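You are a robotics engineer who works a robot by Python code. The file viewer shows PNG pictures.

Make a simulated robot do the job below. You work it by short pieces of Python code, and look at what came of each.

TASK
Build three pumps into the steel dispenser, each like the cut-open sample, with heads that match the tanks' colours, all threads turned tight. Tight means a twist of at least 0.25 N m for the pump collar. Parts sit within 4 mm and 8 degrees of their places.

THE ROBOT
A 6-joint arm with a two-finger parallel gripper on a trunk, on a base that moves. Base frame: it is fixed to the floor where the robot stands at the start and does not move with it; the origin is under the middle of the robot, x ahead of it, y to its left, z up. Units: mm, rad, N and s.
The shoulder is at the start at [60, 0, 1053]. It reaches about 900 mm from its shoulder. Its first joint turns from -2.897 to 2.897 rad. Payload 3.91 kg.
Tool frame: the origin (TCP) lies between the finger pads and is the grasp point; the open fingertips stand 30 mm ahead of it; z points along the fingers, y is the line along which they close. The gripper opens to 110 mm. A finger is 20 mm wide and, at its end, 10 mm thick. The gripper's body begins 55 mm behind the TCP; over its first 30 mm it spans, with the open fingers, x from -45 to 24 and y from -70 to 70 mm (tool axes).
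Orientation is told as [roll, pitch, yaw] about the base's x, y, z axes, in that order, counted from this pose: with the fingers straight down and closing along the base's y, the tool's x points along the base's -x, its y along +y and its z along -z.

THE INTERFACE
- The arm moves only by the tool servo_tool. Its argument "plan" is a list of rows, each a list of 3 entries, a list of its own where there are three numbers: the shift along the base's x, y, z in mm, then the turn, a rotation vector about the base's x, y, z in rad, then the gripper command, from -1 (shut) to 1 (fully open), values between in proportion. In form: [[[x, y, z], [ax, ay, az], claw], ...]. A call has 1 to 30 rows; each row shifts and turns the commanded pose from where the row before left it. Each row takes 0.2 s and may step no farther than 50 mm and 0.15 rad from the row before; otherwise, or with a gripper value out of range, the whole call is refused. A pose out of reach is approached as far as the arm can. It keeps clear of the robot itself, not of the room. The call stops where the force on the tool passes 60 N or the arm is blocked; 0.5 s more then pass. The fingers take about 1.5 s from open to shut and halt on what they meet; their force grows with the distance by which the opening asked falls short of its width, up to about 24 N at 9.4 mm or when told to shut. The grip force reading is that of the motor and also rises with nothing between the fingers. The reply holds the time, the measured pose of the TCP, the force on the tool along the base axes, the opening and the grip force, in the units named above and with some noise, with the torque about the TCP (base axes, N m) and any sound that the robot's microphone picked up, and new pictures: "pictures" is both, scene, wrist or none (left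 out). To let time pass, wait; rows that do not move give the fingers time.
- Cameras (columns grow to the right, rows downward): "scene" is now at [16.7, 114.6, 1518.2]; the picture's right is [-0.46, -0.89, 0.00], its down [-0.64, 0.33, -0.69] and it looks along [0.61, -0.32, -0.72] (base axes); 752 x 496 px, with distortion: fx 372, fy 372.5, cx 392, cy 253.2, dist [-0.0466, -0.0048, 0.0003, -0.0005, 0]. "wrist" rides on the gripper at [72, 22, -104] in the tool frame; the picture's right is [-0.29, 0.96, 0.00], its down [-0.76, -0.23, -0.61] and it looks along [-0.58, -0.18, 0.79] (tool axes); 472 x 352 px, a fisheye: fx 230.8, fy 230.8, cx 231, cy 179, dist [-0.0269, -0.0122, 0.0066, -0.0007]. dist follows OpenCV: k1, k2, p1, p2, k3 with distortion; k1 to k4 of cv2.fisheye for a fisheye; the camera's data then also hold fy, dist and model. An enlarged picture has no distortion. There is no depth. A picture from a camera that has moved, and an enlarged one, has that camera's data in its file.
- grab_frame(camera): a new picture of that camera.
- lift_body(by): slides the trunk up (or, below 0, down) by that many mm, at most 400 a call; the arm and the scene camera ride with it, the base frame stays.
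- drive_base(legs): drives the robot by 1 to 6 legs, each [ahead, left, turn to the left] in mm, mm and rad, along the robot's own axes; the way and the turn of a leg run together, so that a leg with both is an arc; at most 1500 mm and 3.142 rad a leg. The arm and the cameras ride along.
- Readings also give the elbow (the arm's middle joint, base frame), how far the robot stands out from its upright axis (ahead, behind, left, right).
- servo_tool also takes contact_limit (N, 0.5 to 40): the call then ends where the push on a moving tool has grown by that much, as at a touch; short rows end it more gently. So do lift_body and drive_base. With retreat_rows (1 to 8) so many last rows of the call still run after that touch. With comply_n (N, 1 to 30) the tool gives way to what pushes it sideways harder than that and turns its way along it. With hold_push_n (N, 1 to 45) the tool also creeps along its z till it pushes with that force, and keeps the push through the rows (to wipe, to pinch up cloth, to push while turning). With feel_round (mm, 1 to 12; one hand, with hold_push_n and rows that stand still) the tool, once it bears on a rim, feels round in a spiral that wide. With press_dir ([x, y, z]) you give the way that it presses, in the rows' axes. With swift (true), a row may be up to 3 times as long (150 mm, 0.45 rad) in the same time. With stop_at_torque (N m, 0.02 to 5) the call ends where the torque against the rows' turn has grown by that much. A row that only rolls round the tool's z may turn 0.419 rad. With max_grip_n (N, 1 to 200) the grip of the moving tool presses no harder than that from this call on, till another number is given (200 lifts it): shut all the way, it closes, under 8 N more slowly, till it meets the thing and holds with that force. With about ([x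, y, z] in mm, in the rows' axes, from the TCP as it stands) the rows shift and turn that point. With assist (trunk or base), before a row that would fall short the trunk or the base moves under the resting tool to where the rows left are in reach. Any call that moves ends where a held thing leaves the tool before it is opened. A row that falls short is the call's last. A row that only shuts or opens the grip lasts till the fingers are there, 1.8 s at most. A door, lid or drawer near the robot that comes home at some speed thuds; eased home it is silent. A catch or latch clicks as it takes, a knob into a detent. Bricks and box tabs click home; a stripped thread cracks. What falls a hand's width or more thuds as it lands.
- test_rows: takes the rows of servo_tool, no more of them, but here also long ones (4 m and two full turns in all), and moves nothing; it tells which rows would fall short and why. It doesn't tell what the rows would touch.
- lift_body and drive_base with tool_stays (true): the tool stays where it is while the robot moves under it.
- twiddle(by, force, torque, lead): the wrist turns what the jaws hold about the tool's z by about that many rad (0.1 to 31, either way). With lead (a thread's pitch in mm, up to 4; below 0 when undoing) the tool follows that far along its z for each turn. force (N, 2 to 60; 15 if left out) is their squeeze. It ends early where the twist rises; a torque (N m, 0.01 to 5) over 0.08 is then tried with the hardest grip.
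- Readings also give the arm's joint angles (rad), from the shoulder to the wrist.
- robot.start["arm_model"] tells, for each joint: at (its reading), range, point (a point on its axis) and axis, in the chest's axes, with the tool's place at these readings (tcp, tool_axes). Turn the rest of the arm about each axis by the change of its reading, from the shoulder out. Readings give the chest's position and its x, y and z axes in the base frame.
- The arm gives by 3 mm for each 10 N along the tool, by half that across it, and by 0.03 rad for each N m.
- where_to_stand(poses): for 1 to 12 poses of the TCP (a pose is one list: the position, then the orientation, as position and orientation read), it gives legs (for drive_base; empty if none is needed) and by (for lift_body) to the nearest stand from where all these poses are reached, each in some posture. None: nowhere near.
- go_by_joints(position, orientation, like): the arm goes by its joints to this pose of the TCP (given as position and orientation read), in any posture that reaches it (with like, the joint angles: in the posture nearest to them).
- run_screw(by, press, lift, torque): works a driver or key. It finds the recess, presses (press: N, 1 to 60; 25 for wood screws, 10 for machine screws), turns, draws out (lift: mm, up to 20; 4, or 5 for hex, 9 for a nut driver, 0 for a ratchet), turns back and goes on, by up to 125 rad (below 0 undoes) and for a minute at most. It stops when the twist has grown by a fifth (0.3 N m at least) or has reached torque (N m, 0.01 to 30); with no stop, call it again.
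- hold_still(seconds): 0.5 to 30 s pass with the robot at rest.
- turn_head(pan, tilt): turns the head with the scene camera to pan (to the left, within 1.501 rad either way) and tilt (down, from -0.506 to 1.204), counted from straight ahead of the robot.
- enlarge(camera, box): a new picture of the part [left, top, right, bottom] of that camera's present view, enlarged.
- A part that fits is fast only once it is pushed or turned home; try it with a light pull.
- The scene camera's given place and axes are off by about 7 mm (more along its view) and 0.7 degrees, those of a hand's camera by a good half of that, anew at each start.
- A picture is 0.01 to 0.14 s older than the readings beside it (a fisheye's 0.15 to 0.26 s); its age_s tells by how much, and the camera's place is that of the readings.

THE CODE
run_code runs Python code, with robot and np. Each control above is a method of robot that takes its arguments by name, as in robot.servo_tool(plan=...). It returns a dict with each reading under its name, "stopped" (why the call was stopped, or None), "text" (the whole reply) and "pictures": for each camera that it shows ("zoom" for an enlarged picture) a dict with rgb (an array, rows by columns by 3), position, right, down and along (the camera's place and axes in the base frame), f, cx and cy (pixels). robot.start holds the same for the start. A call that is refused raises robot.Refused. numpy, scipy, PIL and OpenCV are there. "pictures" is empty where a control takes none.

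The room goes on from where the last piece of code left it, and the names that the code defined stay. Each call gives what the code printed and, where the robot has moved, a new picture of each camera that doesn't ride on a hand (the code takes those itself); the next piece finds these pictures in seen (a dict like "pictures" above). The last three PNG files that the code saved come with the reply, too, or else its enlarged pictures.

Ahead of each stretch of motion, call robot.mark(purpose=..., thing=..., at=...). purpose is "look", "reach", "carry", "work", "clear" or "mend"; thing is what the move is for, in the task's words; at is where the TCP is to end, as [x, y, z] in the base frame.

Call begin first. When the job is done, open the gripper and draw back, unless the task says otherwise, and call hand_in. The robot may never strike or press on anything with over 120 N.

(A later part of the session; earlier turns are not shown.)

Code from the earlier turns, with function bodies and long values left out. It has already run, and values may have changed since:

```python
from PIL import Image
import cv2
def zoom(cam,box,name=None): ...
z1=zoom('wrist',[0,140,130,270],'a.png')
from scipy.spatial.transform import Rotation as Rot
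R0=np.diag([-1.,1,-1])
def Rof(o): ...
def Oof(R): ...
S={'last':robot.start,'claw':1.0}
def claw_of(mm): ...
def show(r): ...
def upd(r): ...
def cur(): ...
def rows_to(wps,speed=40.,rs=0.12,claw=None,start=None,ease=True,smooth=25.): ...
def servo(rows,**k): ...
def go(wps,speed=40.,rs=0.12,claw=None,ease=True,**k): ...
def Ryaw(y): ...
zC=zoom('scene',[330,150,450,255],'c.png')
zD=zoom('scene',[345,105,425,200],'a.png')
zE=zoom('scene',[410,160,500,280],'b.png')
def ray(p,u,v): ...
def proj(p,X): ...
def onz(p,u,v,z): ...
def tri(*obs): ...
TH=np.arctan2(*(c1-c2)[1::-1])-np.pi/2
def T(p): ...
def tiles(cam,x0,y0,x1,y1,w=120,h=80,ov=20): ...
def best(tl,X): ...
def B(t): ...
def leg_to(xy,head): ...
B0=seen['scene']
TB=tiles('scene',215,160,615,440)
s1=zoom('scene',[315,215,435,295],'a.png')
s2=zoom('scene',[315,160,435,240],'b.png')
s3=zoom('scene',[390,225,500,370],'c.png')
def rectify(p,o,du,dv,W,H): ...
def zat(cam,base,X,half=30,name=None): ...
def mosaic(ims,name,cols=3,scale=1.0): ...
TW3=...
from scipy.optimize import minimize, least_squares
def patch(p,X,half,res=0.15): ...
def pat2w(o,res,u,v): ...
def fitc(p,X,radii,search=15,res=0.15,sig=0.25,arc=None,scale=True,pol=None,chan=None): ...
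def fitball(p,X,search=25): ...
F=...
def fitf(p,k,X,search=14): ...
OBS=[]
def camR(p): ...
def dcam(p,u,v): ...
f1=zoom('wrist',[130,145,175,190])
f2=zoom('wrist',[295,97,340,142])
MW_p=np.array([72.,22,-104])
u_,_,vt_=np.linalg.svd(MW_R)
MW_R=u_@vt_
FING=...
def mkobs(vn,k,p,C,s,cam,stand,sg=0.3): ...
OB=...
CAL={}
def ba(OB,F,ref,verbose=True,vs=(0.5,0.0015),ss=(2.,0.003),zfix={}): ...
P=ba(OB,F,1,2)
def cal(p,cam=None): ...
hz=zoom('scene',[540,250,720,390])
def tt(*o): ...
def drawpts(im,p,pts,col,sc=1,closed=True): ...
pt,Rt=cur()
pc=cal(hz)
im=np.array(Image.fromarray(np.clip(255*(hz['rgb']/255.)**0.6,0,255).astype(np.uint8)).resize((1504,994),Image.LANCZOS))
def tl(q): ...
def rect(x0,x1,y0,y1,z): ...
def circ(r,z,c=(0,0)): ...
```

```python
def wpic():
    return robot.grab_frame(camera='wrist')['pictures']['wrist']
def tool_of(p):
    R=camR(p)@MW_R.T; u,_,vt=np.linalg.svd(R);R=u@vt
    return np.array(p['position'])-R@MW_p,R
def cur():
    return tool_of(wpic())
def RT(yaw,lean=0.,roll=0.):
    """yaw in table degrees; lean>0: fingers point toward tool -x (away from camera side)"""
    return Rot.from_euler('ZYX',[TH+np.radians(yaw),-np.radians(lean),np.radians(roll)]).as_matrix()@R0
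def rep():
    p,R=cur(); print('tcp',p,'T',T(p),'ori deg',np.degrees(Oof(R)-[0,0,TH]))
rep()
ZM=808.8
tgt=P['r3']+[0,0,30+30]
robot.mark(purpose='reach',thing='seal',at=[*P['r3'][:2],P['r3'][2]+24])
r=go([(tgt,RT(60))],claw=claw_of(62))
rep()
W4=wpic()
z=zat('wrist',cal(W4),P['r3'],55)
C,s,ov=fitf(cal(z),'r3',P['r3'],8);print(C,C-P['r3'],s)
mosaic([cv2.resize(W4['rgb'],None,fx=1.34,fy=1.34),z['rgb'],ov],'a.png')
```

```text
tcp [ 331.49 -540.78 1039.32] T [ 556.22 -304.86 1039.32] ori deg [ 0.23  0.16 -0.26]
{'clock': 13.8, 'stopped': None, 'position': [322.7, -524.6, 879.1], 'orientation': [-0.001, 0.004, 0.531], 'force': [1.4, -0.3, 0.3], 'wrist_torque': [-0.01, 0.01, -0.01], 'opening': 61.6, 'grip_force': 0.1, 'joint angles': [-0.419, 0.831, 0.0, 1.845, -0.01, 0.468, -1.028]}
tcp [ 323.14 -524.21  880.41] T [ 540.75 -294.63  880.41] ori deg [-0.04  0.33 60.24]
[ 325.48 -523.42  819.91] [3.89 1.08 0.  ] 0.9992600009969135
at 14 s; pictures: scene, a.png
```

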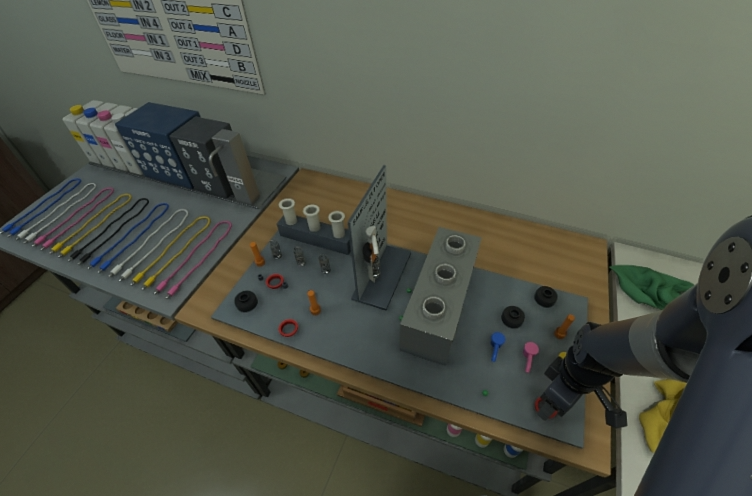

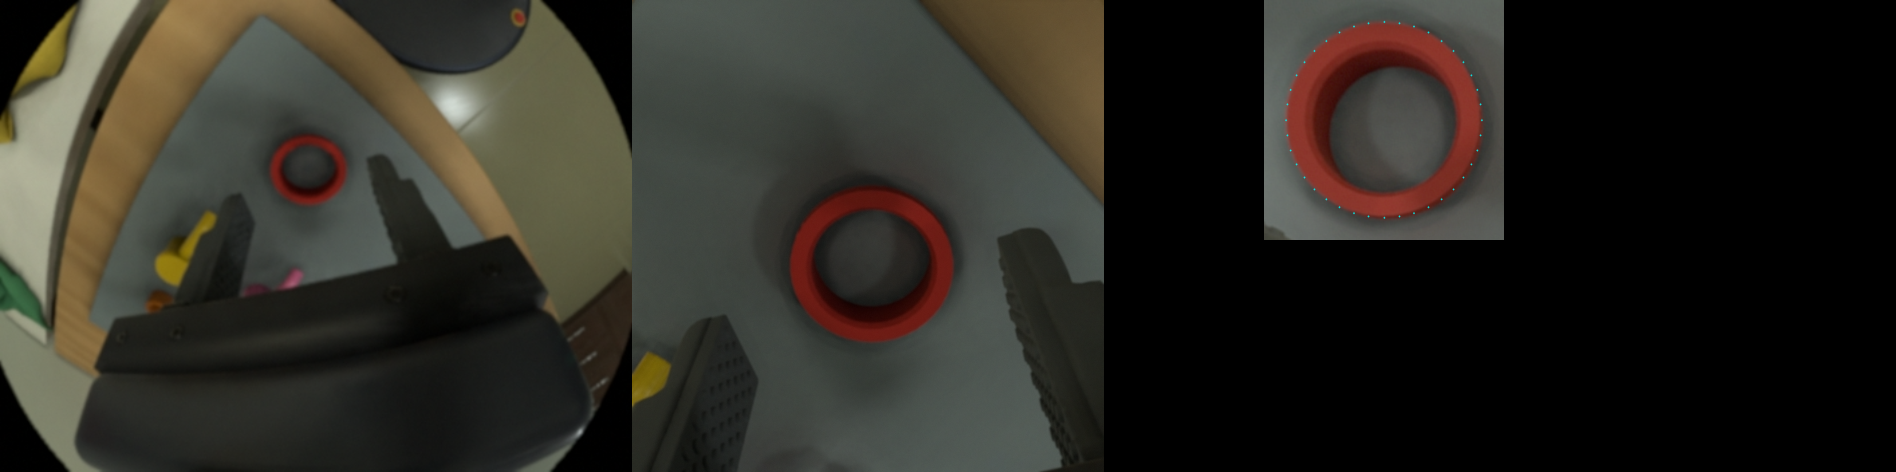

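```python
def intool(p,u,v,axis,val):
    pt,Rt=tool_of(p);o,d=ray(cal(p),u,v);o=Rt.T@(o-pt);d=Rt.T@d
    return o+d*(val-o[axis])/d[axis]
print(intool(z,725-632,315,2,30),intool(z,758-632,380,2,30),intool(z,998-632,238,2,30))
hz2=zoom('scene',[520,330,640,430]);B1=seen['scene']
print(B1['position'],B0['position'],np.round(B1['along'],4).tolist(),np.round(B0['along'],4).tolist())
im=np.array(Image.fromarray(np.clip(255*(hz2['rgb']/255.)**0.6,0,255).astype(np.uint8)).resize((1504,994),Image.LANCZOS))
pt,Rt=cur();pc=cal(hz2)
drawpts(im,pc,rect(-10,10,31,41,30),(255,0,0),2);drawpts(im,pc,rect(-10,10,-31,-41,30),(255,0,0),2)
drawpts(im,pc,rect(-24,24,-58,58,-55),(0,255,0),2)
drawpts(im,pc,rect(-24,24,-58,58,-95),(255,255,0),2)
drawpts(im,pc,circ(2,-104,(72,22)),(255,128,0),2)
Image.fromarray(im).save('a.png')
TW4=[zat('wrist',cal(W4),P[k],35) for k in ('r3','hy')]
for k,t in zip(('r3','hy'),TW4):
    C,s,ov=fitf(cal(t),k,P[k],8);print(k,C-P[k],s)
```

```text
[  9.93 -31.88  30.  ] [ -9.12 -31.76  30.  ] [ 9.85 31.85 30.  ]
[ 129.2 -169.4 1593.2] [ 128.8 -169.3 1593.2] [0.65, -0.1133, -0.7514] [0.6502, -0.1133, -0.7512]
r3 [4.22 1.28 0.  ] 0.9922313891344396
hy [5.74 4.53 0.  ] 0.9756781504669977
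at 14 s; pictures: a.png
```

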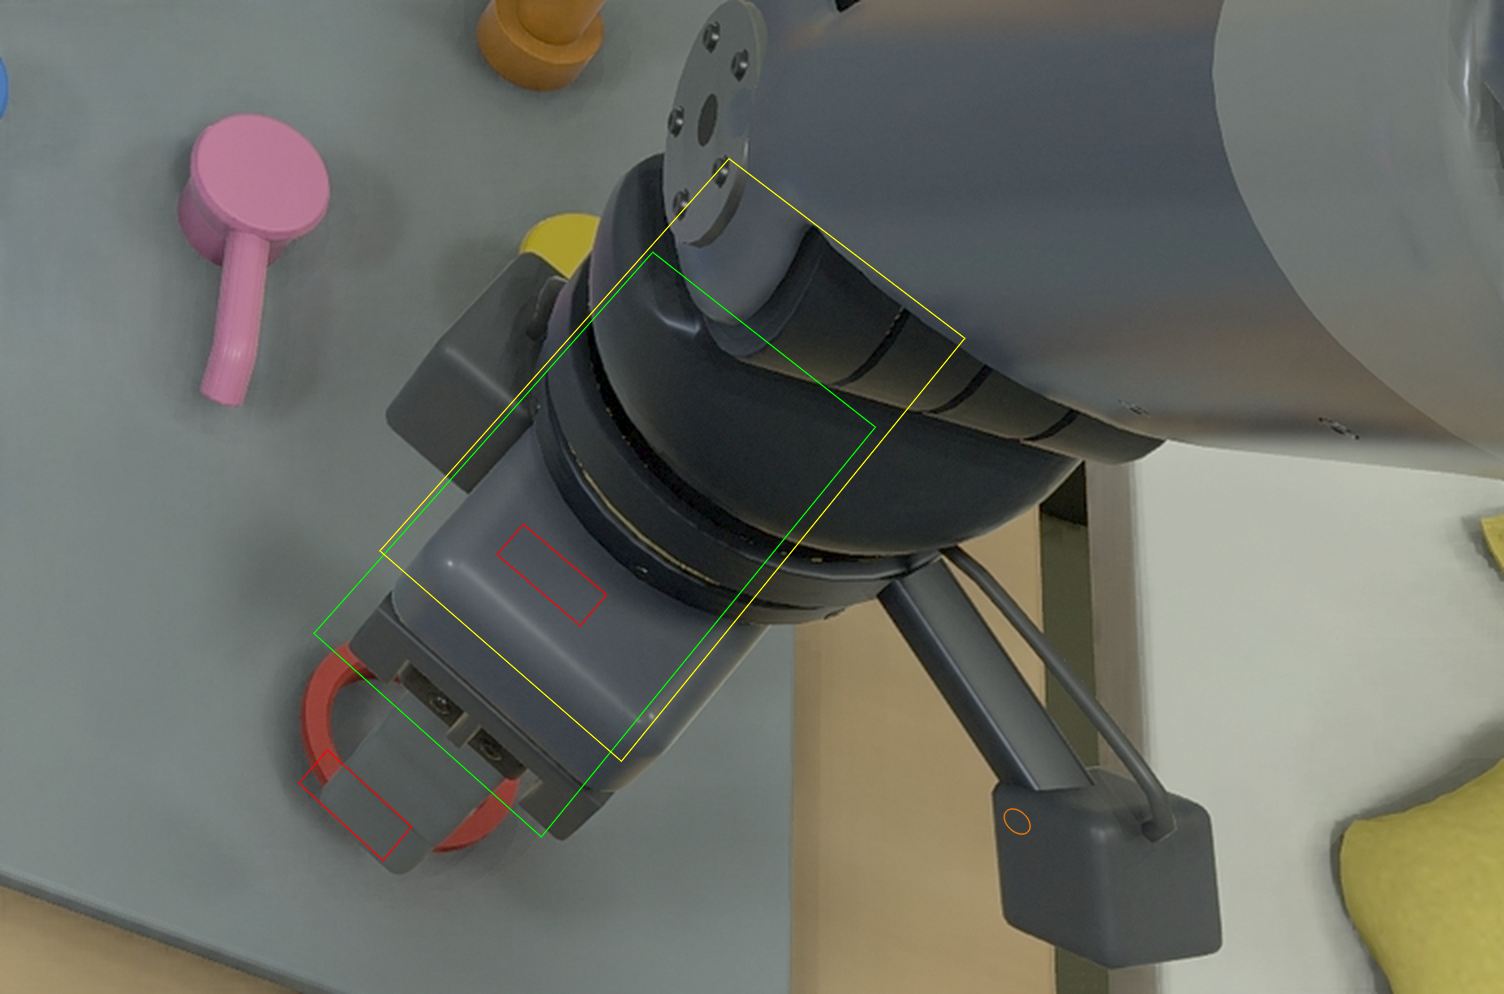

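```python
def grip(mm=None,force=None,**k):
    c=-1.0 if mm is None else claw_of(mm)
    if force is not None: k['max_grip_n']=force
    r=servo([[[0,0,0],[0,0,0],c]],**k); show(r); return r
tg=np.array([325.9,-523.1,843.4])
robot.mark(purpose='reach',thing='seal',at=tg.tolist())
r=go([(tg,RT(60))],speed=14)
rep()
W5=wpic();z=zat('wrist',cal(W5),tg-[0,0,24],50)
C,s,ov=fitf(cal(z),'r3',tg-[0,0,24],6);pt,Rt=cur();print(Rt.T@(C-pt),s)
mosaic([z['rgb'],ov],'a.png')
```

```text
{'clock': 14.9, 'stopped': None, 'position': [324.7, -522.8, 842.3], 'orientation': [0.002, -0.005, 0.523], 'force': [0.2, 0.0, 0.0], 'wrist_torque': [0.01, 0.01, 0.0], 'opening': 61.6, 'grip_force': 0.1, 'joint angles': [-0.419, 0.939, 0.0, 1.819, 0.014, 0.386, -1.04]}
tcp [ 324.05 -522.85  842.18] T [ 540.87 -293.    842.18] ori deg [ 0.24 -0.13 59.77]
[-0.39 -0.44 22.78] 0.998670227948314
at 15 s; pictures: scene, a.png
```

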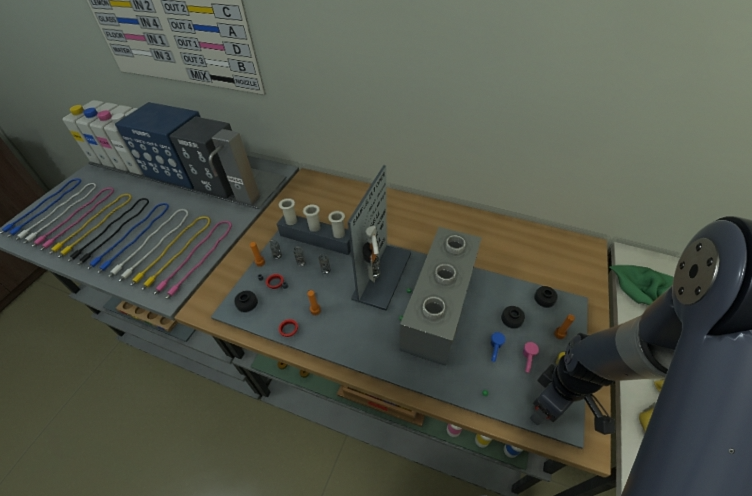

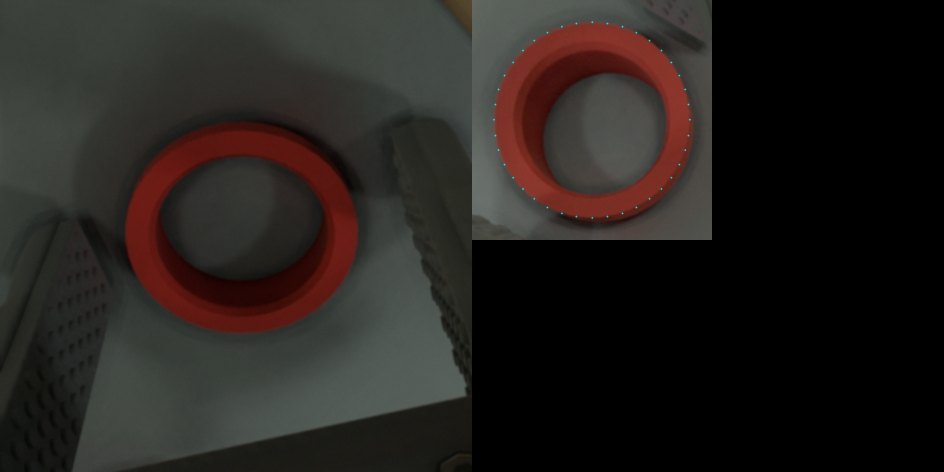

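```python
# keep my own account of the commanded pose; readings are noisy
def meas():
    p1,R1=tool_of(wpic()); r=S['last']; p2,R2=np.array(r['position'],float),Rof(r['orientation'])
    return (p1+p2)/2,Rot.from_matrix(np.array([R1,R2])).mean().as_matrix()
S['cmd']=meas()
def cur(): return S['cmd'][0].copy(),S['cmd'][1].copy()
def blend(w):
    p,R=S['cmd'];pm,Rm=meas()
    S['dev']=(pm-p,Rot.from_matrix(Rm@R.T).as_rotvec())
    S['cmd']=(p+w*S['dev'][0],Rot.from_rotvec(w*S['dev'][1]).as_matrix()@R)
def servo(rows,w=0.3,**k):
    r=None
    for i in range(0,len(rows),30):
        ch=rows[i:i+30]
        r=upd(robot.servo_tool(plan=ch,**k)); S['claw']=ch[-1][2]
        p,R=S['cmd']
        for a,b,c in ch: p=p+np.array(a);R=Rot.from_rotvec(b).as_matrix()@R
        S['cmd']=(p,R)
        if r['stopped']: break
    blend(1.0 if (r['stopped'] or any(x in k for x in ('hold_push_n','comply_n','assist','about'))) else w)
    if np.linalg.norm(S['dev'][0])>4 and not r['stopped']: print('!! dev',S['dev']); blend(1.0)
    return r
def show(r):
    print({k:r.get(k) for k in ('clock','stopped','position','force','wrist_torque','opening','grip_force')},'dev',S['dev'][0],S['dev'][1]*1e3)
def rep():
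    p,R=cur(); print('tcp',p,'T',T(p),'ori deg',np.degrees(Oof(R)-[0,0,TH]),S['last']['joint angles'])
def wz(X,half=45):
    """wrist enlargement about world point X, posed by my own account of the tool, mount corrected"""
    b=fixw(wpic()); return fixw(zat('wrist',b,X,half))
def fixw(p):
    pt,Rt=cur();q=dict(p);q['position']=pt+Rt@MW_p;q['right'],q['down'],q['along']=(Rt@MW_R).T
    return cal(q,'w')
def depthfix(p,C,s,s0=1.0):
    o=np.array(p['position']);return o+(C-o)*s0/s
r=grip(force=10)
robot.mark(purpose='carry',thing='seal',at=(P['n2']+[0,0,26]).tolist())
p0,_=cur()
tg=P['n2']+[0,0,30+30]
r=go([(p0+[0,0,60],None),(B([580,-200,1000]),RT(30)),(B([680,-70,1015]),RT(5)),(tg,RT(0))],speed=[30,40,40,30])
rep()
pt,Rt=cur()
z=wz(pt+Rt@[0,0,40],62)
Image.fromarray(z['rgb']).resize((944,944),Image.LANCZOS).save('a.png')
```

```text
{'clock': 16.5, 'stopped': None, 'position': [325.0, -522.9, 842.8], 'force': [0.1, -0.7, -0.1], 'wrist_torque': [-0.02, 0.01, 0.01], 'opening': 44.1, 'grip_force': 9.6} dev [ 0.31 -0.09  0.53] [-1.51 -0.99 -0.26]
{'clock': 19.8, 'stopped': None, 'position': [607.5, -376.6, 1005.2], 'force': [0.3, 0.3, -0.1], 'wrist_torque': [-0.01, 0.02, 0.0], 'opening': 43.9, 'grip_force': 9.8} dev [ 0.3  -1.07  0.4 ] [-0.05 -0.02  4.14]
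tcp [ 607.21 -375.85 1005.8 ] T [ 713.69  -24.81 1005.8 ] ori deg [-0.   -0.    0.07] [-0.867, 1.044, 0.0, 0.827, 0.0, 1.267, 0.459]
at 20 s; pictures: scene, a.png
```

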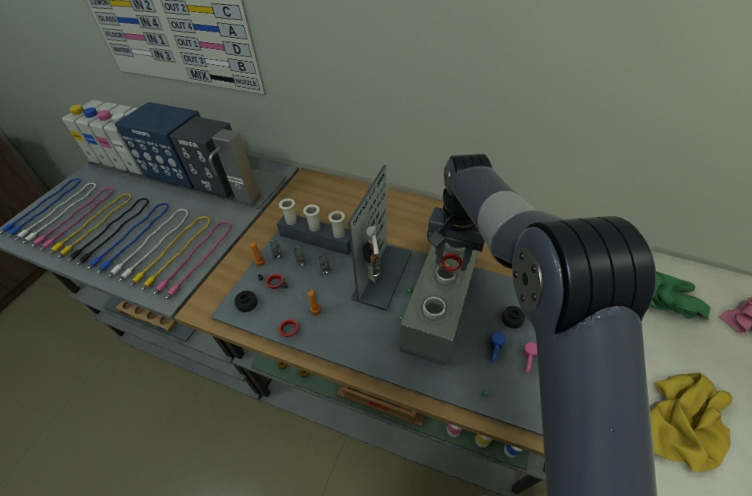

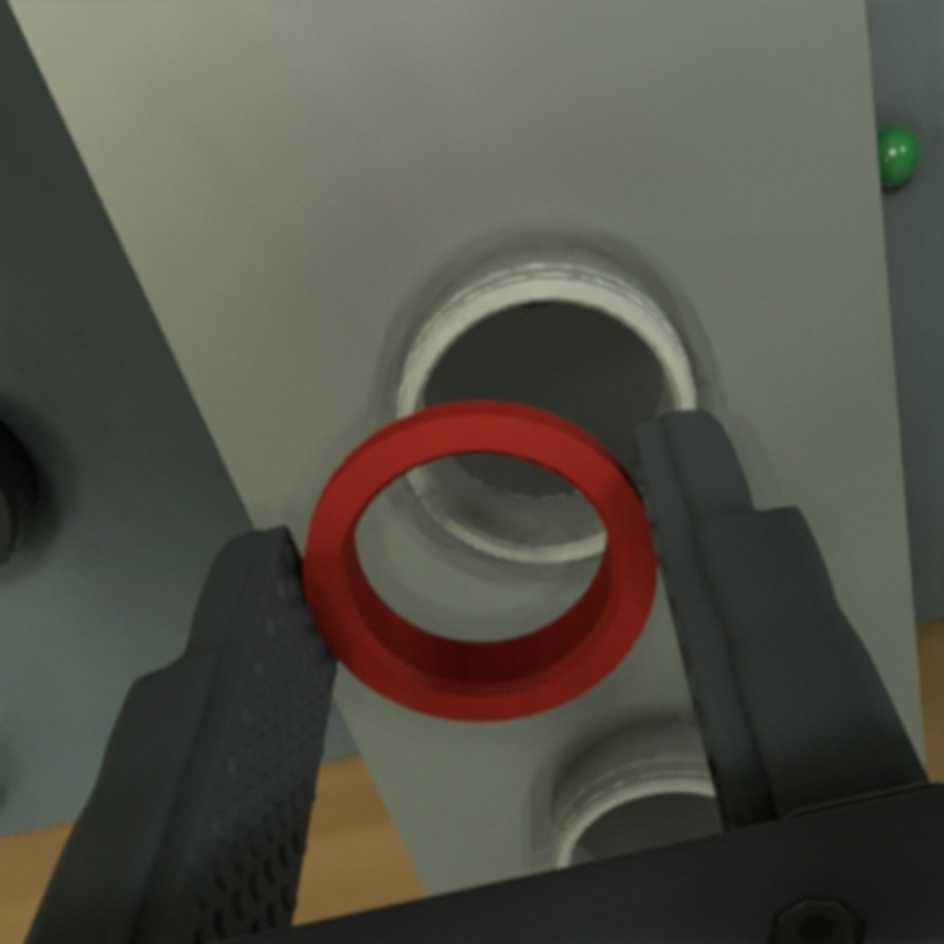

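```python
def sz(X,half=30):
    b=cal(robot.grab_frame(camera='scene')['pictures']['scene'],'s'); return cal(zat('scene',b,X,half),'s')
def rel2(pw,Cw_a,Cw_b,ps,Cs_a,Cs_b):
    """b-a from two cameras; the scene camera is shifted so that it agrees on a"""
    ow=np.array(pw['position']);os_=np.array(ps['position'])+(Cw_a-Cs_a);Csb=Cs_b+(Cw_a-Cs_a)
    A=np.zeros((3,3));b=np.zeros(3);L=[]
    for o,C in ((ow,Cw_b),(os_,Csb)):
        d=(C-o)/np.linalg.norm(C-o);M=np.eye(3)-np.outer(d,d);A+=M;b+=M@o;L.append((o,M))
    X=np.linalg.solve(A,b);return X-Cw_a,[round(float(np.linalg.norm(M@(X-o))),2) for o,M in L]
Xs=pt+Rt@[0,0,22.8]
zs=sz((Xs+P['n2'])/2)
a1,k1,o1=fitf(z,'r',Xs,5);a2,k2,o2=fitf(z,'n',P['n2'],7)
b1,k3,o3=fitf(zs,'r',Xs,8);b2,k4,o4=fitf(zs,'n',P['n2'],6)
print('seal in tool',Rt.T@(a1-pt),k1,'neck',a2,a2-P['n2'],k2)
print('scene',b1-Xs,k3,b2-P['n2'],k4)
print(a2-a1,b2-b1,rel2(z,a1,a2,zs,b1,b2))
mosaic([o1,o2,o3,o4],'a.png',4);Image.fromarray(zs['rgb']).save('b.png')
```

```text
seal in tool [-0.61  0.03 22.8 ] 1.0144081122009694 neck [ 612.82 -367.25  945.68] [5.7  8.28 0.  ] 0.9875969649449903
scene [-1.73 -7.56  0.  ] 0.9878719268455796 [0.58 0.11 0.  ] 0.9862351859414997
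[  5.06   8.88 -37.32] [  2.22   8.   -37.32] (array([  7.44,   6.31, -44.41]), [0.6, 0.6])
at 20 s; pictures: a.png, b.png
```

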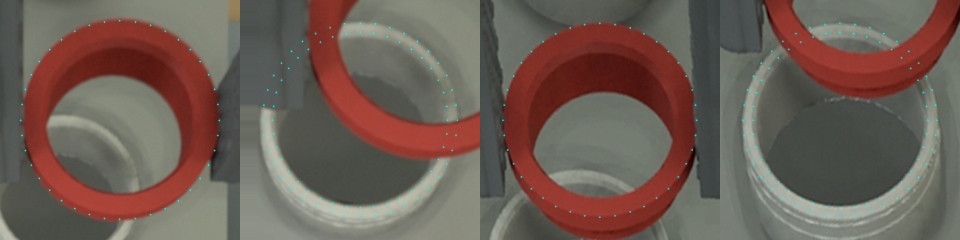

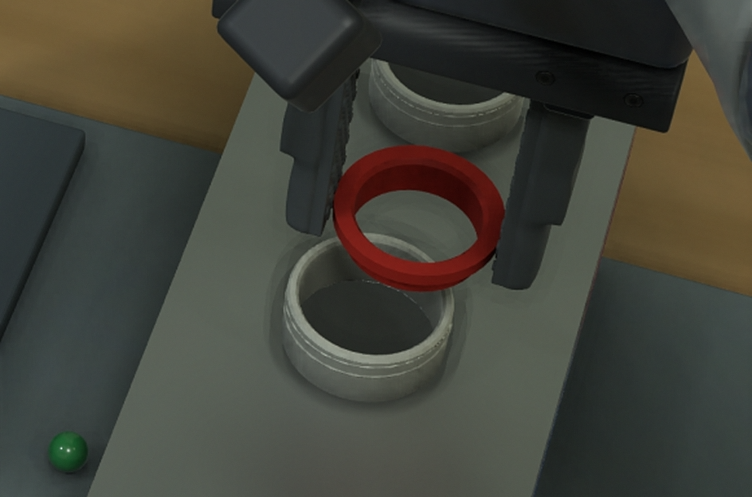

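```python
def masked(p,fn,grow=5):
    q=dict(p);im=p['rgb'].copy();m=cv2.dilate(fn(im.astype(float)).astype(np.uint8),np.ones((grow,grow)))>0
    im=np.maximum(im,1);im[m]=0;q['rgb']=im;return q
isred=lambda f:(f[...,0]>1.5*f[...,1]+5)
a2,k2,o2=fitc(masked(z,isred),P['n2']+[3,9,0],[19.7,21.8],8,pol=[1,-1])
b2,k4,o4=fitc(masked(zs,isred),P['n2'],[19.7,21.8],6,pol=[1,-1])
print(a2-P['n2'],k2,b2-P['n2'],k4)
print(a2-a1,b2-b1,rel2(z,a1,a2,zs,b1,b2))
mosaic([cv2.resize(o,(480,480)) for o in (o1,o2,o4)],'a.png',4)
```

```text
[5.77 8.36 0.  ] 1.0204796073401383 [0.62 0.1  0.  ] 1.0174213314269784
[  5.14   8.96 -37.32] [  2.26   7.99 -37.32] (array([  7.54,   6.33, -44.48]), [0.65, 0.65])
at 20 s; pictures: a.png
```

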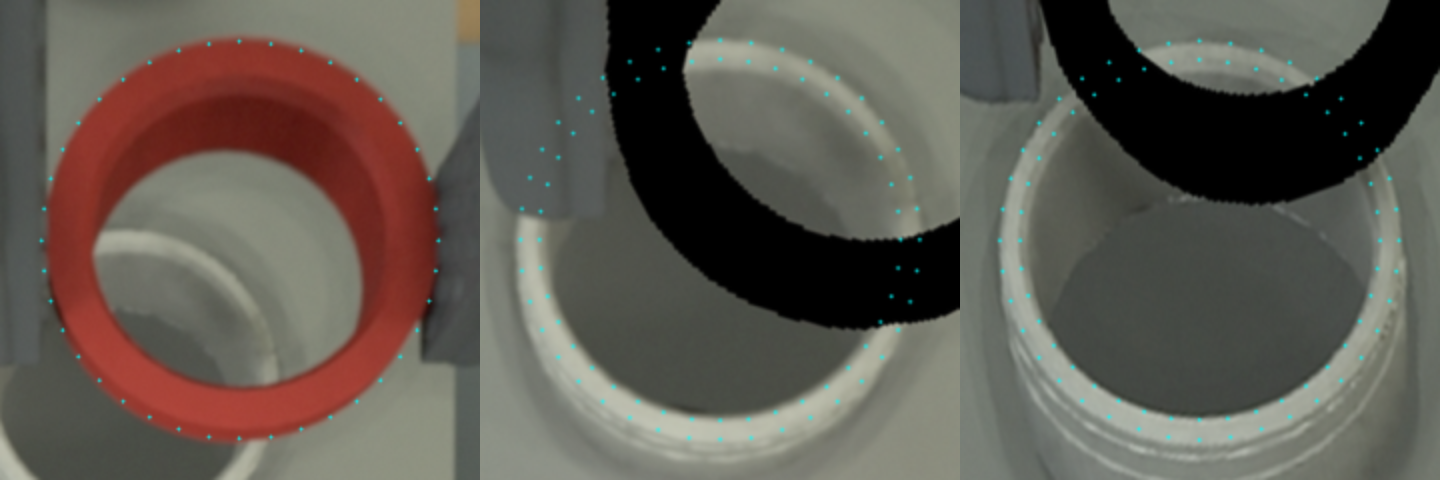

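```python
def uncal(p,cam):
    m=CAL[cam];R2=camR(p);R=R2@Rot.from_rotvec(m[:3]*1e-3).as_matrix().T
    return np.array(p['position'])-R@m[3:],R
def mko(vn,k,p,C,s,cam,stand,sg=0.3,X=None):
    """observation from a mount-corrected picture"""
    o,R=uncal(p,cam);d=C-np.array(p['position']);L=np.linalg.norm(d)
    return dict(v=vn,k=k,o=o,R=R,d=camR(p).T@(d/L),L=L,s=s,cam=cam,stand=stand,sg=sg,X=X)
for k,t in zip(('r3','hy'),TW4):
    C,s,ov=fitf(cal(t),k,P[k],8);OB.append(mko('W4',k,cal(t),C,s,'w',1,0.3 if k=='r3' else 0.7))
OB.append(mko('W6','n2',z,a2,k2*21.8/22.5,'w',1))
z1_=wz(P['n1'],40);C,s,ov1=fitf(z1_,'n',P['n1']+[5,8,0],8);OB.append(mko('W6','n1',z1_,C,s,'w',1));print(C-P['n1'],s)
OB.append(mko('B','n2',zs,b2,k4*21.8/22.5,'s',1))
HAND=[mko('B','hand',zs,b1,k3,'s',1,0.8,X=pt+Rt@[-0.8,0,22.8])]
# fingertip corners seen by the scene camera in the earlier hand pictures
def ba(OB,F,ref,verbose=True,vs=(0.8,0.003),ss=(3.,0.005),zfix={},free=('W2',)):
    ks=sorted({o['k'] for o in OB});ty=sorted({k[0] for k in ks});vs_=sorted({o['v'] for o in OB+HAND});st=sorted({o['stand'] for o in OB}-{ref})
    idx={};x0=[]
    def add(n,v): idx[n]=slice(len(x0),len(x0)+len(v));x0.extend(v)
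    add('s',list(CAL['s']));add('w',list(CAL['w']));add('dl',[1.0])
    for k in ks: add(k,list(B(F[k])[:2]))
    for t in ty: add('z'+t,[[F[k][2] for k in ks if k[0]==t][0]]);add('s'+t,[np.median([o['s'] for o in OB if o['k'][0]==t])])
    for v in vs_: add('v'+v,[0]*6)
    for s in st: add('st%d'%s,[0]*3)
    def res(x,det=False):
        out=[];D=[]
        rm={c:Rot.from_rotvec(x[idx[c]][:3]*1e-3).as_matrix() for c in 'sw'}
        rv={v:Rot.from_rotvec(x[idx['v'+v]][:3]*1e-3).as_matrix() for v in vs_}
        for o in OB+HAND:
            if o['k']=='hand': X=o['X']
            else:
                X=np.r_[x[idx[o['k']]],x[idx['z'+o['k'][0]]]]
                if o['stand']!=ref:
                    a=x[idx['st%d'%o['stand']]];X=X+[a[0]-a[2]*1e-3*X[1],a[1]+a[2]*1e-3*X[0],0]
            m=x[idx[o['cam']]];vv=x[idx['v'+o['v']]]
            c=o['o']+o['R']@m[3:]+vv[3:];d=rv[o['v']]@o['R']@rm[o['cam']]@o['d']
            w=X-c;L=w@d;e=w-L*d
            es=0 if o['k']=='hand' else (o['s']*L/o['L']/x[idx['s'+o['k'][0]]][0]-1)
            out+=list(e/o['sg'])+[es/(0.01 if o['k'][0] in 'nrk' and o['v']!='W2' else 0.04)];D.append((o['v'],o['k'],e,es))
        m=x[idx['w']]
        for d,sx,sy in FING:
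            c=MW_p+MW_R@m[3:];dd=MW_R@rm['w']@d;w=np.array([9.8*sx,sy*(55+x[idx['dl']][0]),30])-c
            e=w-(w@dd)*dd;out+=list(e/0.4);D.append(('f','f',e,0))
        out+=[(x[idx['dl']][0]-1)/0.5]
        out+=list(x[idx['s']]/[8,8,8,4,4,8])+list(x[idx['w']]/[5,5,5,2.5,2.5,4.5])
        for v in vs_: out+=list(x[idx['v'+v]]/([vs[1]*1e3]*3+[vs[0]]*3)/(10 if v in free else 1 if v[0]=='W' else 2))
        for s in st: out+=list(x[idx['st%d'%s]]/[ss[0],ss[0],ss[1]*1e3])
        for t,(z,sg) in zfix.items(): out+=[(x[idx['z'+t]][0]-z)/sg]
        return D if det else np.array(out)
    sol=least_squares(res,np.array(x0,float),loss='soft_l1',f_scale=2)
    x=sol.x;cov=np.linalg.pinv(sol.jac.T@sol.jac);sd=np.sqrt(np.diag(cov))
    P={k:np.r_[x[idx[k]],x[idx['z'+k[0]]]] for k in ks}
    if verbose:
        print('cost',sol.cost,len(sol.fun))
        for n in idx:
            if n in ks: print(n,P[n],T(P[n]),sd[idx[n]])
            elif verbose>1 or n[0]!='v': print(n,x[idx[n]],sd[idx[n]])
        print([(v,k,round(float(np.linalg.norm(e)),1)) for v,k,e,es in res(x,True) if np.linalg.norm(e)>0.7])
    return P,{'s':x[idx['s']],'w':x[idx['w']]}
P2,C2=ba(OB,F,1,2)
mosaic([ov1],'a.png')
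```

```text
[5.21 8.35 0.  ] 0.9617720910412382
cost 26.182264227564122 268
s [-3.06 -0.85 -3.7  -5.48  1.69 -6.33] [4.28 4.45 4.34 2.61 2.45 2.93]
w [-0.12  2.39  0.42  0.37  1.3   2.03] [3.64 3.49 2.58 0.64 0.61 1.16]
dl [0.92] [0.41]
b1 [ 378.12 -408.48  812.1 ] [ 531.02 -166.87  812.1 ] [0.95 0.73]
b2 [ 665.64 -300.16  812.1 ] [726.84  69.91 812.1 ] [1.57 0.98]
b3 [ 588.68 -266.46  812.1 ] [643.29  60.95 812.1 ] [1.42 0.96]
c1 [698.95 111.83 833.16] [551.22 444.07 833.16] [2.46 2.04]
c2 [ 544.19 -535.22  833.16] [ 738.1  -194.44  833.16] [1.1  0.95]
c3 [ 586.48 -641.28  833.16] [ 827.47 -265.52  833.16] [1.27 1.31]
hb [ 487.93 -473.44  831.66] [ 658.59 -168.74  831.66] [1.01 0.82]
hp [ 450.78 -539.05  831.66] [ 658.92 -244.14  831.66] [1.   0.87]
hy [ 413.83 -604.21  831.66] [ 659.19 -319.05  831.66] [1.08 1.05]
n1 [ 528.75 -320.94  944.32] [618.32 -16.1  944.32] [0.99 0.7 ]
n2 [ 611.66 -368.15  944.32] [713.73 -15.92 944.32] [1.09 0.73]
n3 [ 694.68 -415.17  944.32] [809.14 -15.52 944.32] [1.33 0.91]
r1 [604.65   4.8  816.75] [522.49 304.35 816.75] [2.   1.59]
r2 [751.38  41.92 816.75] [631.43 409.42 816.75] [2.53 1.88]
r3 [ 325.81 -523.23  816.75] [ 542.58 -292.45  816.75] [0.98 0.78]
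zb [812.1] [1.53]
sb [6.44] [0.1]
zc [833.16] [1.58]
sc [0.99] [0.01]
zh [831.66] [1.55]
sh [1.] [0.01]
zn [944.32] [1.25]
sn [0.99] [0.]
zr [816.75] [1.55]
sr [1.01] [0.01]
vA [-0.18  0.93  0.62 -0.25  0.2  -0.07] [3.87 3.88 4.58 1.48 1.49 1.28]
vB [-0.3   1.    1.22  0.08  0.68  0.06] [3.89 3.98 4.23 1.45 1.48 1.28]
vW2 [-3.87 -0.54 16.19  2.38 11.22 -0.29] [4.91 5.22 3.25 2.01 1.52 2.01]
vW3 [ 1.17 -5.7  -0.47  2.12  0.2   0.06] [2.52 3.34 2.29 1.08 0.7  0.7 ]
vW4 [-0.2   2.18 -2.38 -0.94 -0.28 -0.03] [2.83 3.08 3.12 0.86 0.72 0.73]
vW6 [-1.25  3.18  1.49 -1.05 -0.83 -0.18] [2.86 3.32 2.82 0.83 0.7  0.69]
st0 [ 0.89 -0.69 -0.76] [2.06 2.12 4.21]
[('W4', 'hy', 1.2), ('B', 'hand', 0.7)]
at 20 s; pictures: a.png
```

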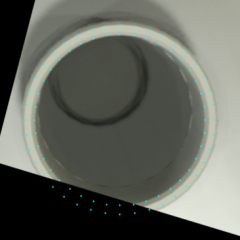

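```python
CAL.update(C2);P=P2;F={k:list(T(v)) for k,v in P.items()};ZM=805.7
def go(wps,speed=40.,rs=0.12,claw=None,ease=True,still=0,**k):
    rows=rows_to(wps,speed,rs,claw,ease=ease)
    rows+=[[[0,0,0],[0,0,0],rows[-1][2]]]*still
    r=servo(rows,**k); show(r); return r
z=wz(pt+Rt@[0,0,40],62)
a1,k1,o1=fitf(z,'r',Xs,5);a2,k2,o2=fitc(masked(z,isred),P['n2'],[19.9,22.1],6,pol=[1,-1])
print(Rt.T@(a1-pt),k1,a2-P['n2'],k2)
hold=np.array([-0.8,0,22.8])
Rg=RT(0)
tg=np.r_[a2[:2]-(Rg@hold)[:2],P['n2'][2]+34.3+5]
robot.mark(purpose='carry',thing='seal',at=(tg-[0,0,10]).tolist())
r=go([(tg,Rg)],speed=12,still=1)
pt,Rt=cur();Xs=pt+Rt@hold
z=wz(pt+Rt@[0,0,30],52);zs=sz(Xs-[0,0,8],24)
Image.fromarray(z['rgb']).resize((944,944),Image.LANCZOS).save('a.png');Image.fromarray(zs['rgb']).save('b.png')
a1,k1,o1=fitf(z,'r',Xs,4);a2,k2,o2=fitc(masked(z,isred),P['n2'],[19.9,22.1],4,pol=[1,-1],scale=False)
b1,k3,o3=fitf(zs,'r',Xs,4);b2,k4,o4=fitc(masked(zs,isred),P['n2'],[19.9,22.1],4,pol=[1,-1],scale=False)
print(a2-a1,b2-b1,Rt.T@(a1-pt))
mosaic([o1,o2,o3,o4],'c.png',4)
```

```text
[-0.6   0.07 22.8 ] 1.0139016493640736 [1.65 0.68 0.  ] 1.016543808675699
{'clock': 21.1, 'stopped': None, 'position': [613.3, -366.6, 983.4], 'force': [1.2, 0.6, 0.4], 'wrist_torque': [-0.01, -0.03, -0.02], 'opening': 43.9, 'grip_force': 8.9} dev [0.52 0.6  0.18] [-0.32 -1.54  4.13]
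[ -3.03  -2.02 -16.55] [ -2.93  -1.56 -16.55] [-0.56  0.07 22.8 ]
at 21 s; pictures: scene, a.png, b.png, c.png
```

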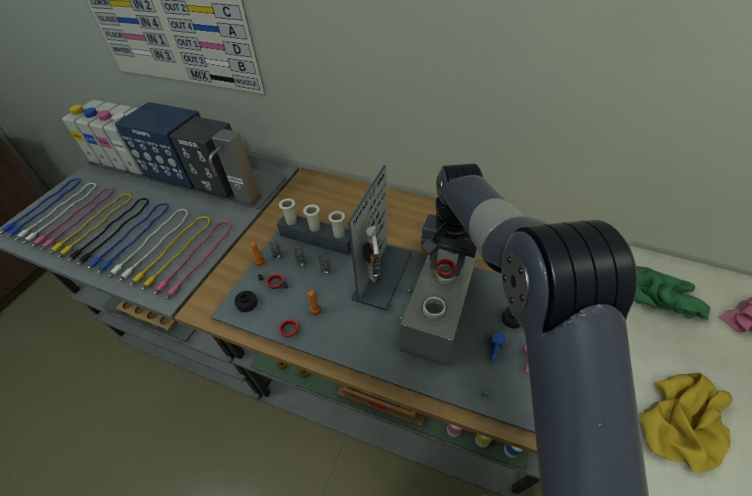

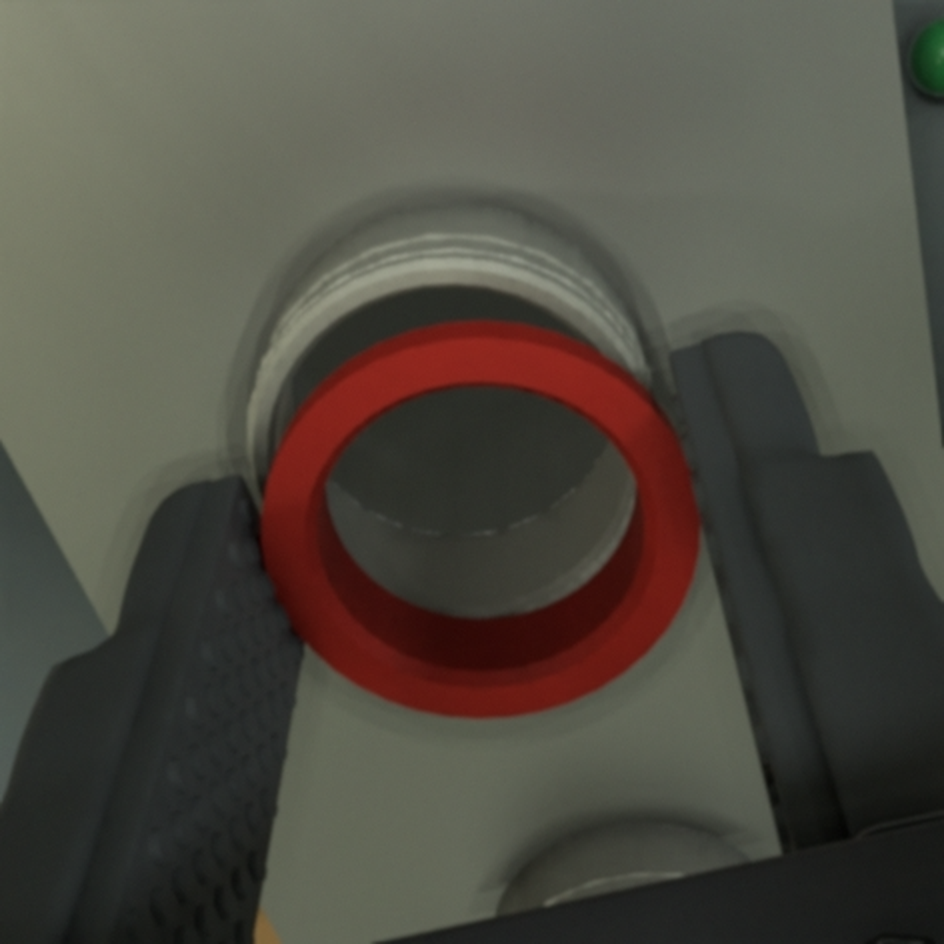

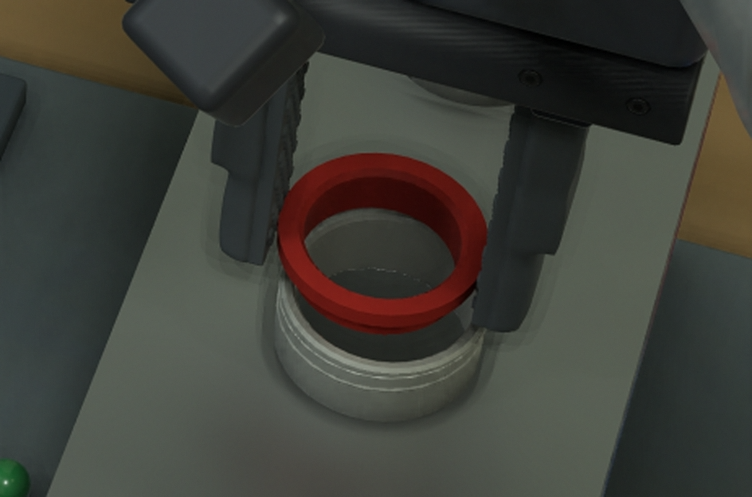

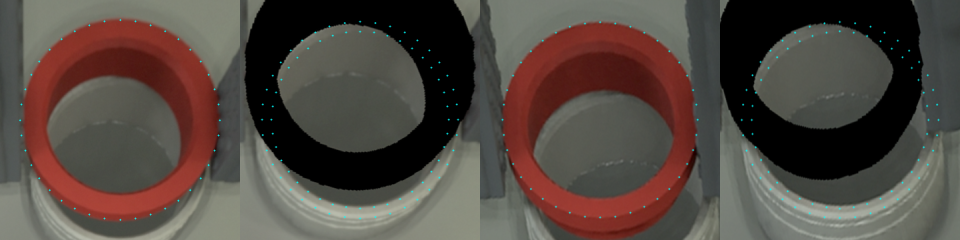

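```python
OB.append(mko('W7','n2',z,a2,0.99,'w',1,0.5))
z1_=wz(P['n1'],40);C,s,ov1=fitf(z1_,'n',P['n1'],6);OB.append(mko('W7','n1',z1_,C,s,'w',1));print(C-P['n1'],s)
HAND=[mko('B','hand',zs,b1,k3,'s',1,0.6,X=pt+Rt@[-0.8,0,22.8])]
d=np.array([-3.0,-1.8,0])
robot.mark(purpose='carry',thing='seal',at=(pt+d-[0,0,12]).tolist())
r=go([(pt+d-[0,0,2],None),(pt+d-[0,0,13.5],None)],speed=3,ease=False,contact_limit=5)
rep()
pt,Rt=cur()
zs=sz(P['n2'],24);Image.fromarray(zs['rgb']).save('b.png')
```

```text
[-1.25 -0.38  0.  ] 0.9734942394085067
{'clock': 22.7, 'stopped': "stopped in row 6: the force on the tool changed by as much as was asked; the commanded pose now lies on the row's line, as far along as the tool got", 'position': [609.7, -368.7, 976.4], 'force': [0.1, 0.4, 0.8], 'wrist_torque': [0.0, 0.0, 0.02], 'opening': 43.9, 'grip_force': 9.6} dev [0.34 0.45 6.45] [-0.39 -1.32  3.76]
tcp [ 610.11 -368.25  976.62] T [712.43 -16.77 976.62] ori deg [ 0.03 -0.1   0.29] [-0.88, 1.087, 0.0, 0.836, 0.0, 1.216, 0.471]
at 23 s; pictures: scene, b.png
```

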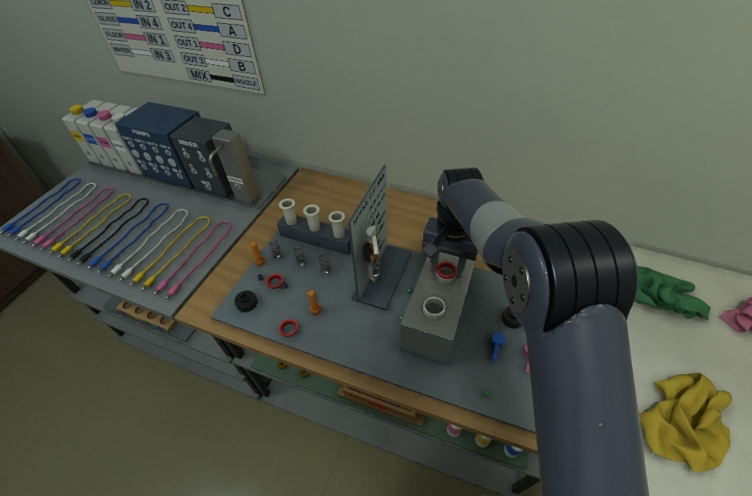

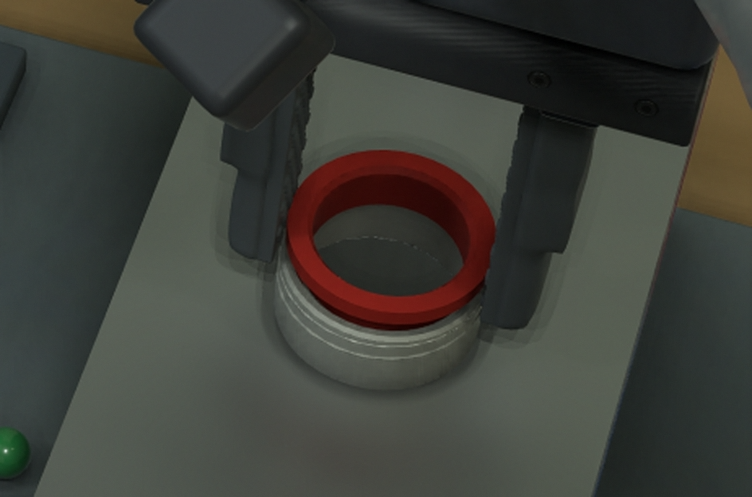

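```python
Xs=pt+Rt@hold
z=wz(pt+Rt@[0,0,30],52)
a1,k1,o1=fitf(z,'r',Xs,4);a2,k2,o2=fitc(masked(z,isred),P['n2'],[19.9,22.1],4,pol=[1,-1],scale=False)
b1,k3,o3=fitf(zs,'r',Xs,4);b2,k4,o4=fitc(masked(zs,isred),P['n2'],[19.9,22.1],4,pol=[1,-1],scale=False)
print(a2-a1,b2-b1,Rt.T@(a1-pt),k1,a2,b2,b1)
mosaic([o1,o2,o3,o4],'c.png',4)
Image.fromarray(z['rgb']).resize((944,944),Image.LANCZOS).save('a.png')
```

```text
[-2.24  2.92 -9.5 ] [-2.03  1.81 -9.5 ] [-1.22 -0.15 22.8 ] 1.0023839943675374 [ 608.9  -366.07  944.32] [ 609.55 -367.6   944.32] [ 611.58 -369.41  953.82]
at 23 s; pictures: c.png, a.png
```

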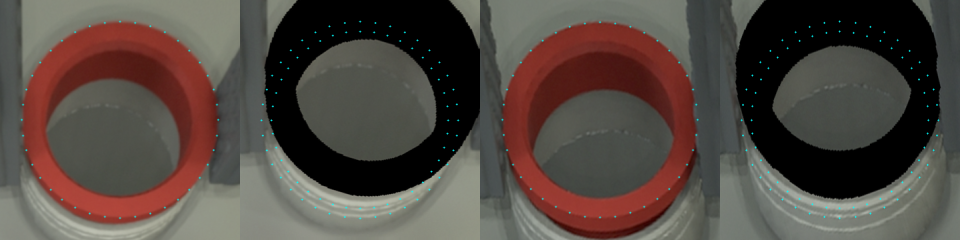

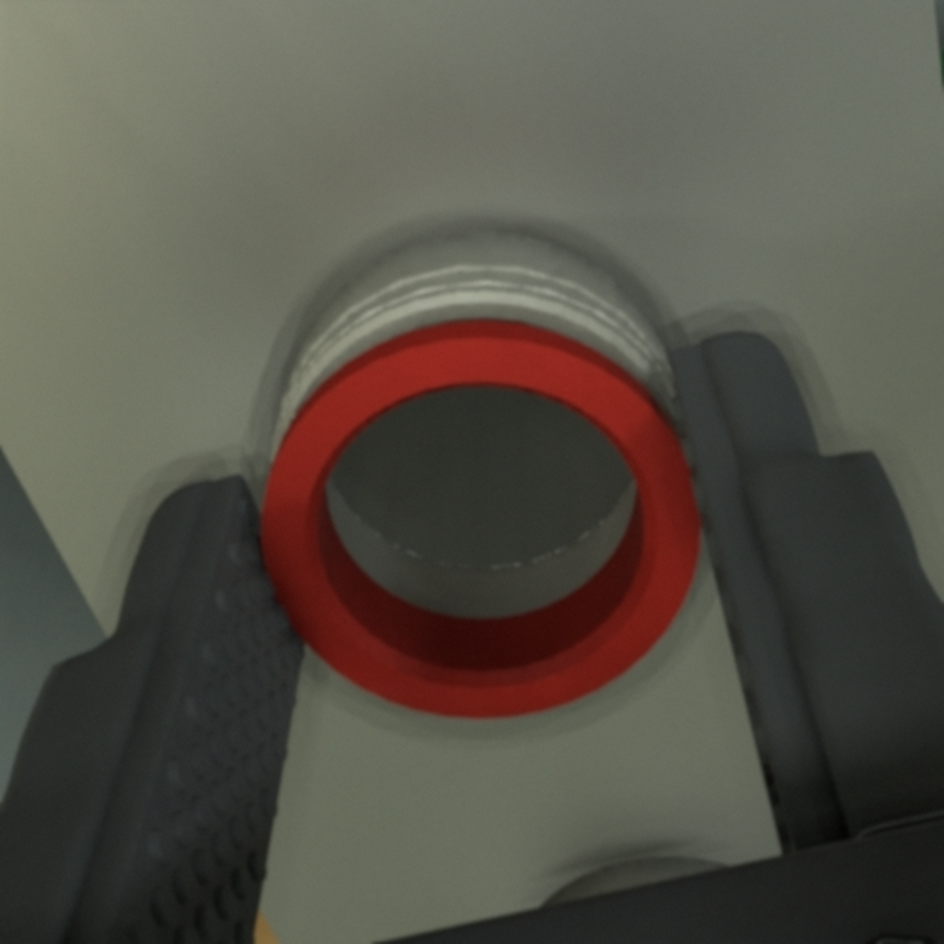

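```python
def ring(C,r,R=None,n=80):
    a=np.linspace(0,2*np.pi,n);q=np.stack([r*np.cos(a),r*np.sin(a),0*a],1)
    return np.array(C)+(q if R is None else q@R.T)
def over(p,items,sc=2,gam=0.7,crop=None):
    im=cv2.resize(np.clip(255*(p['rgb']/255.)**gam,0,255).astype(np.uint8),None,fx=sc,fy=sc,interpolation=cv2.INTER_CUBIC)
    for pts,col in items:
        for q in (proj(p,pts)+0.5)*sc-0.5: cv2.circle(im,(int(q[0]*16),int(q[1]*16)),16,col,-1,cv2.LINE_AA,4)
    if crop is not None:
        u,v=proj(p,crop[0])*sc;h=crop[1];im=cv2.getRectSubPix(im,(2*h,2*h),(float(u),float(v)))
    return im
def sealitems(X,col=(0,255,255)): return [(ring(X,22.3),col),(ring(X-[0,0,3.5],22.3),(255,255,0)),(ring(X-[0,0,11.5],17),(0,255,0))]
N=P['n2']
it=[(ring(N,19.9),(255,0,255)),(ring(N,22.1),(255,0,255))]
zb=cal(best(TB,N),'s')
mosaic([over(zb,it,3,crop=(N,350)),over(zs,it+sealitems(Xs),2.4,crop=(N,350)),over(z,it+sealitems(Xs),2.4,crop=(N,350))],'a.png',3)
```

```text
at 23 s; pictures: none, as the robot has not moved
```

View /workdir/runs/start0/a.png

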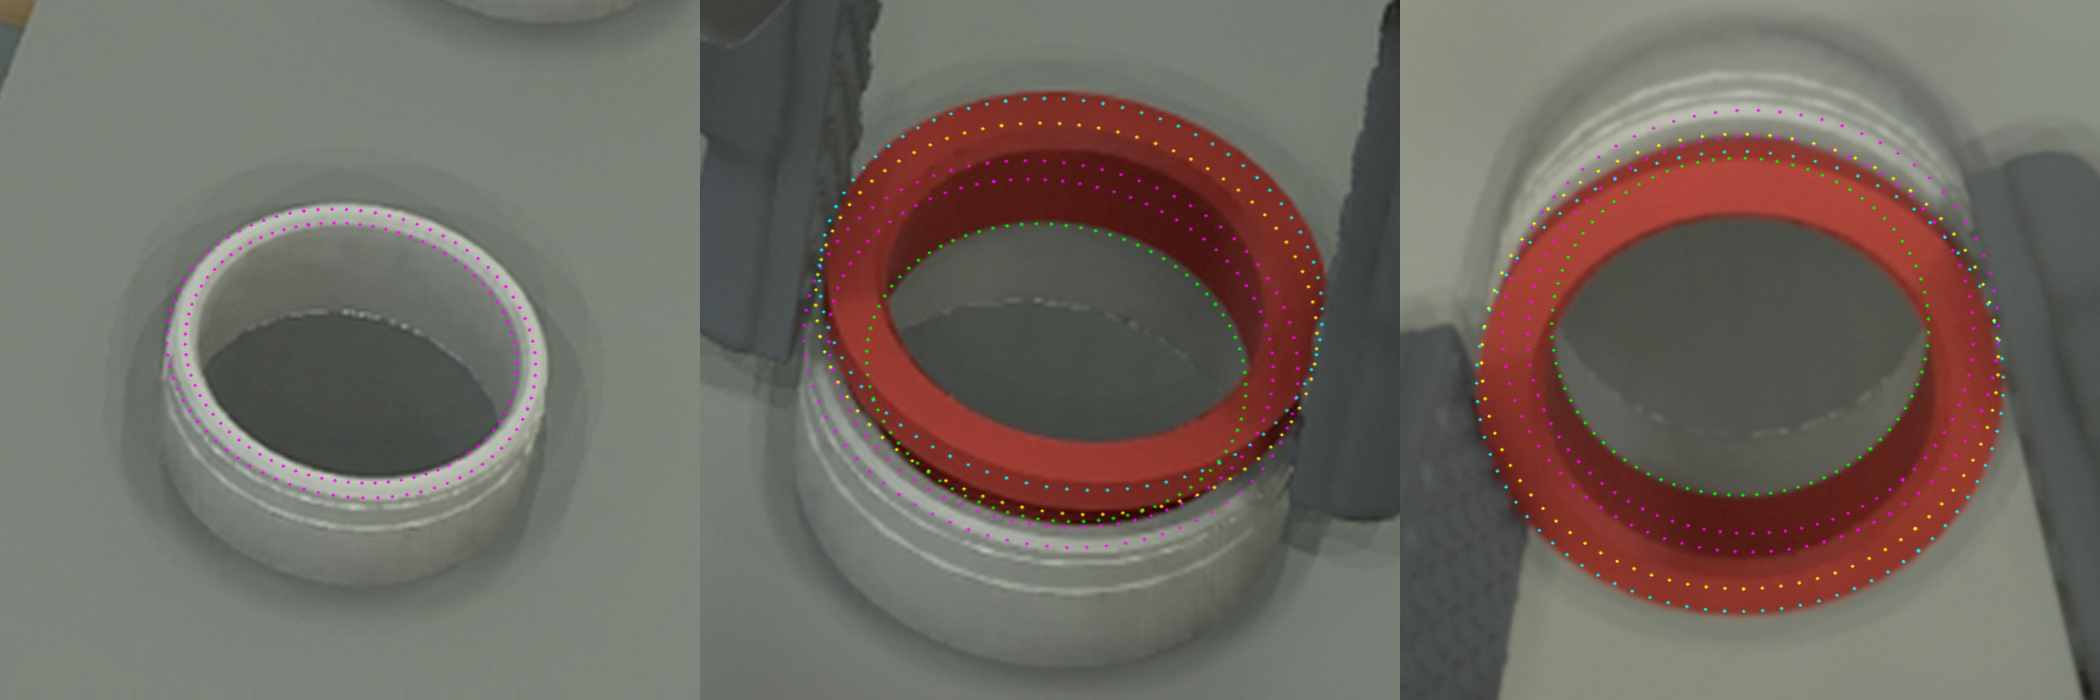

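```python
robot.mark(purpose='clear',thing='seal',at=pt.tolist())
r=servo([[[0,0,0],[0,0,0],claw_of(58)],[[0,0,0],[0,0,0],claw_of(58)]]);show(r)
zs=sz(P['n2'],24);z=wz(P['n2'],52)
Xs=N+[0,0,3.5]
mosaic([over(zs,it+sealitems(Xs),2.4,crop=(N,350)),over(z,it+sealitems(Xs),2.4,crop=(N,350))],'a.png',3)
```

```text
{'clock': 23.6, 'stopped': None, 'position': [609.4, -369.1, 976.3], 'force': [-0.5, -0.4, 0.0], 'wrist_torque': [0.03, 0.02, -0.01], 'opening': 57.9, 'grip_force': 0.0} dev [-0.27 -0.41 -0.13] [ 0.45  1.53 -0.02]
at 24 s; pictures: scene, a.png
```

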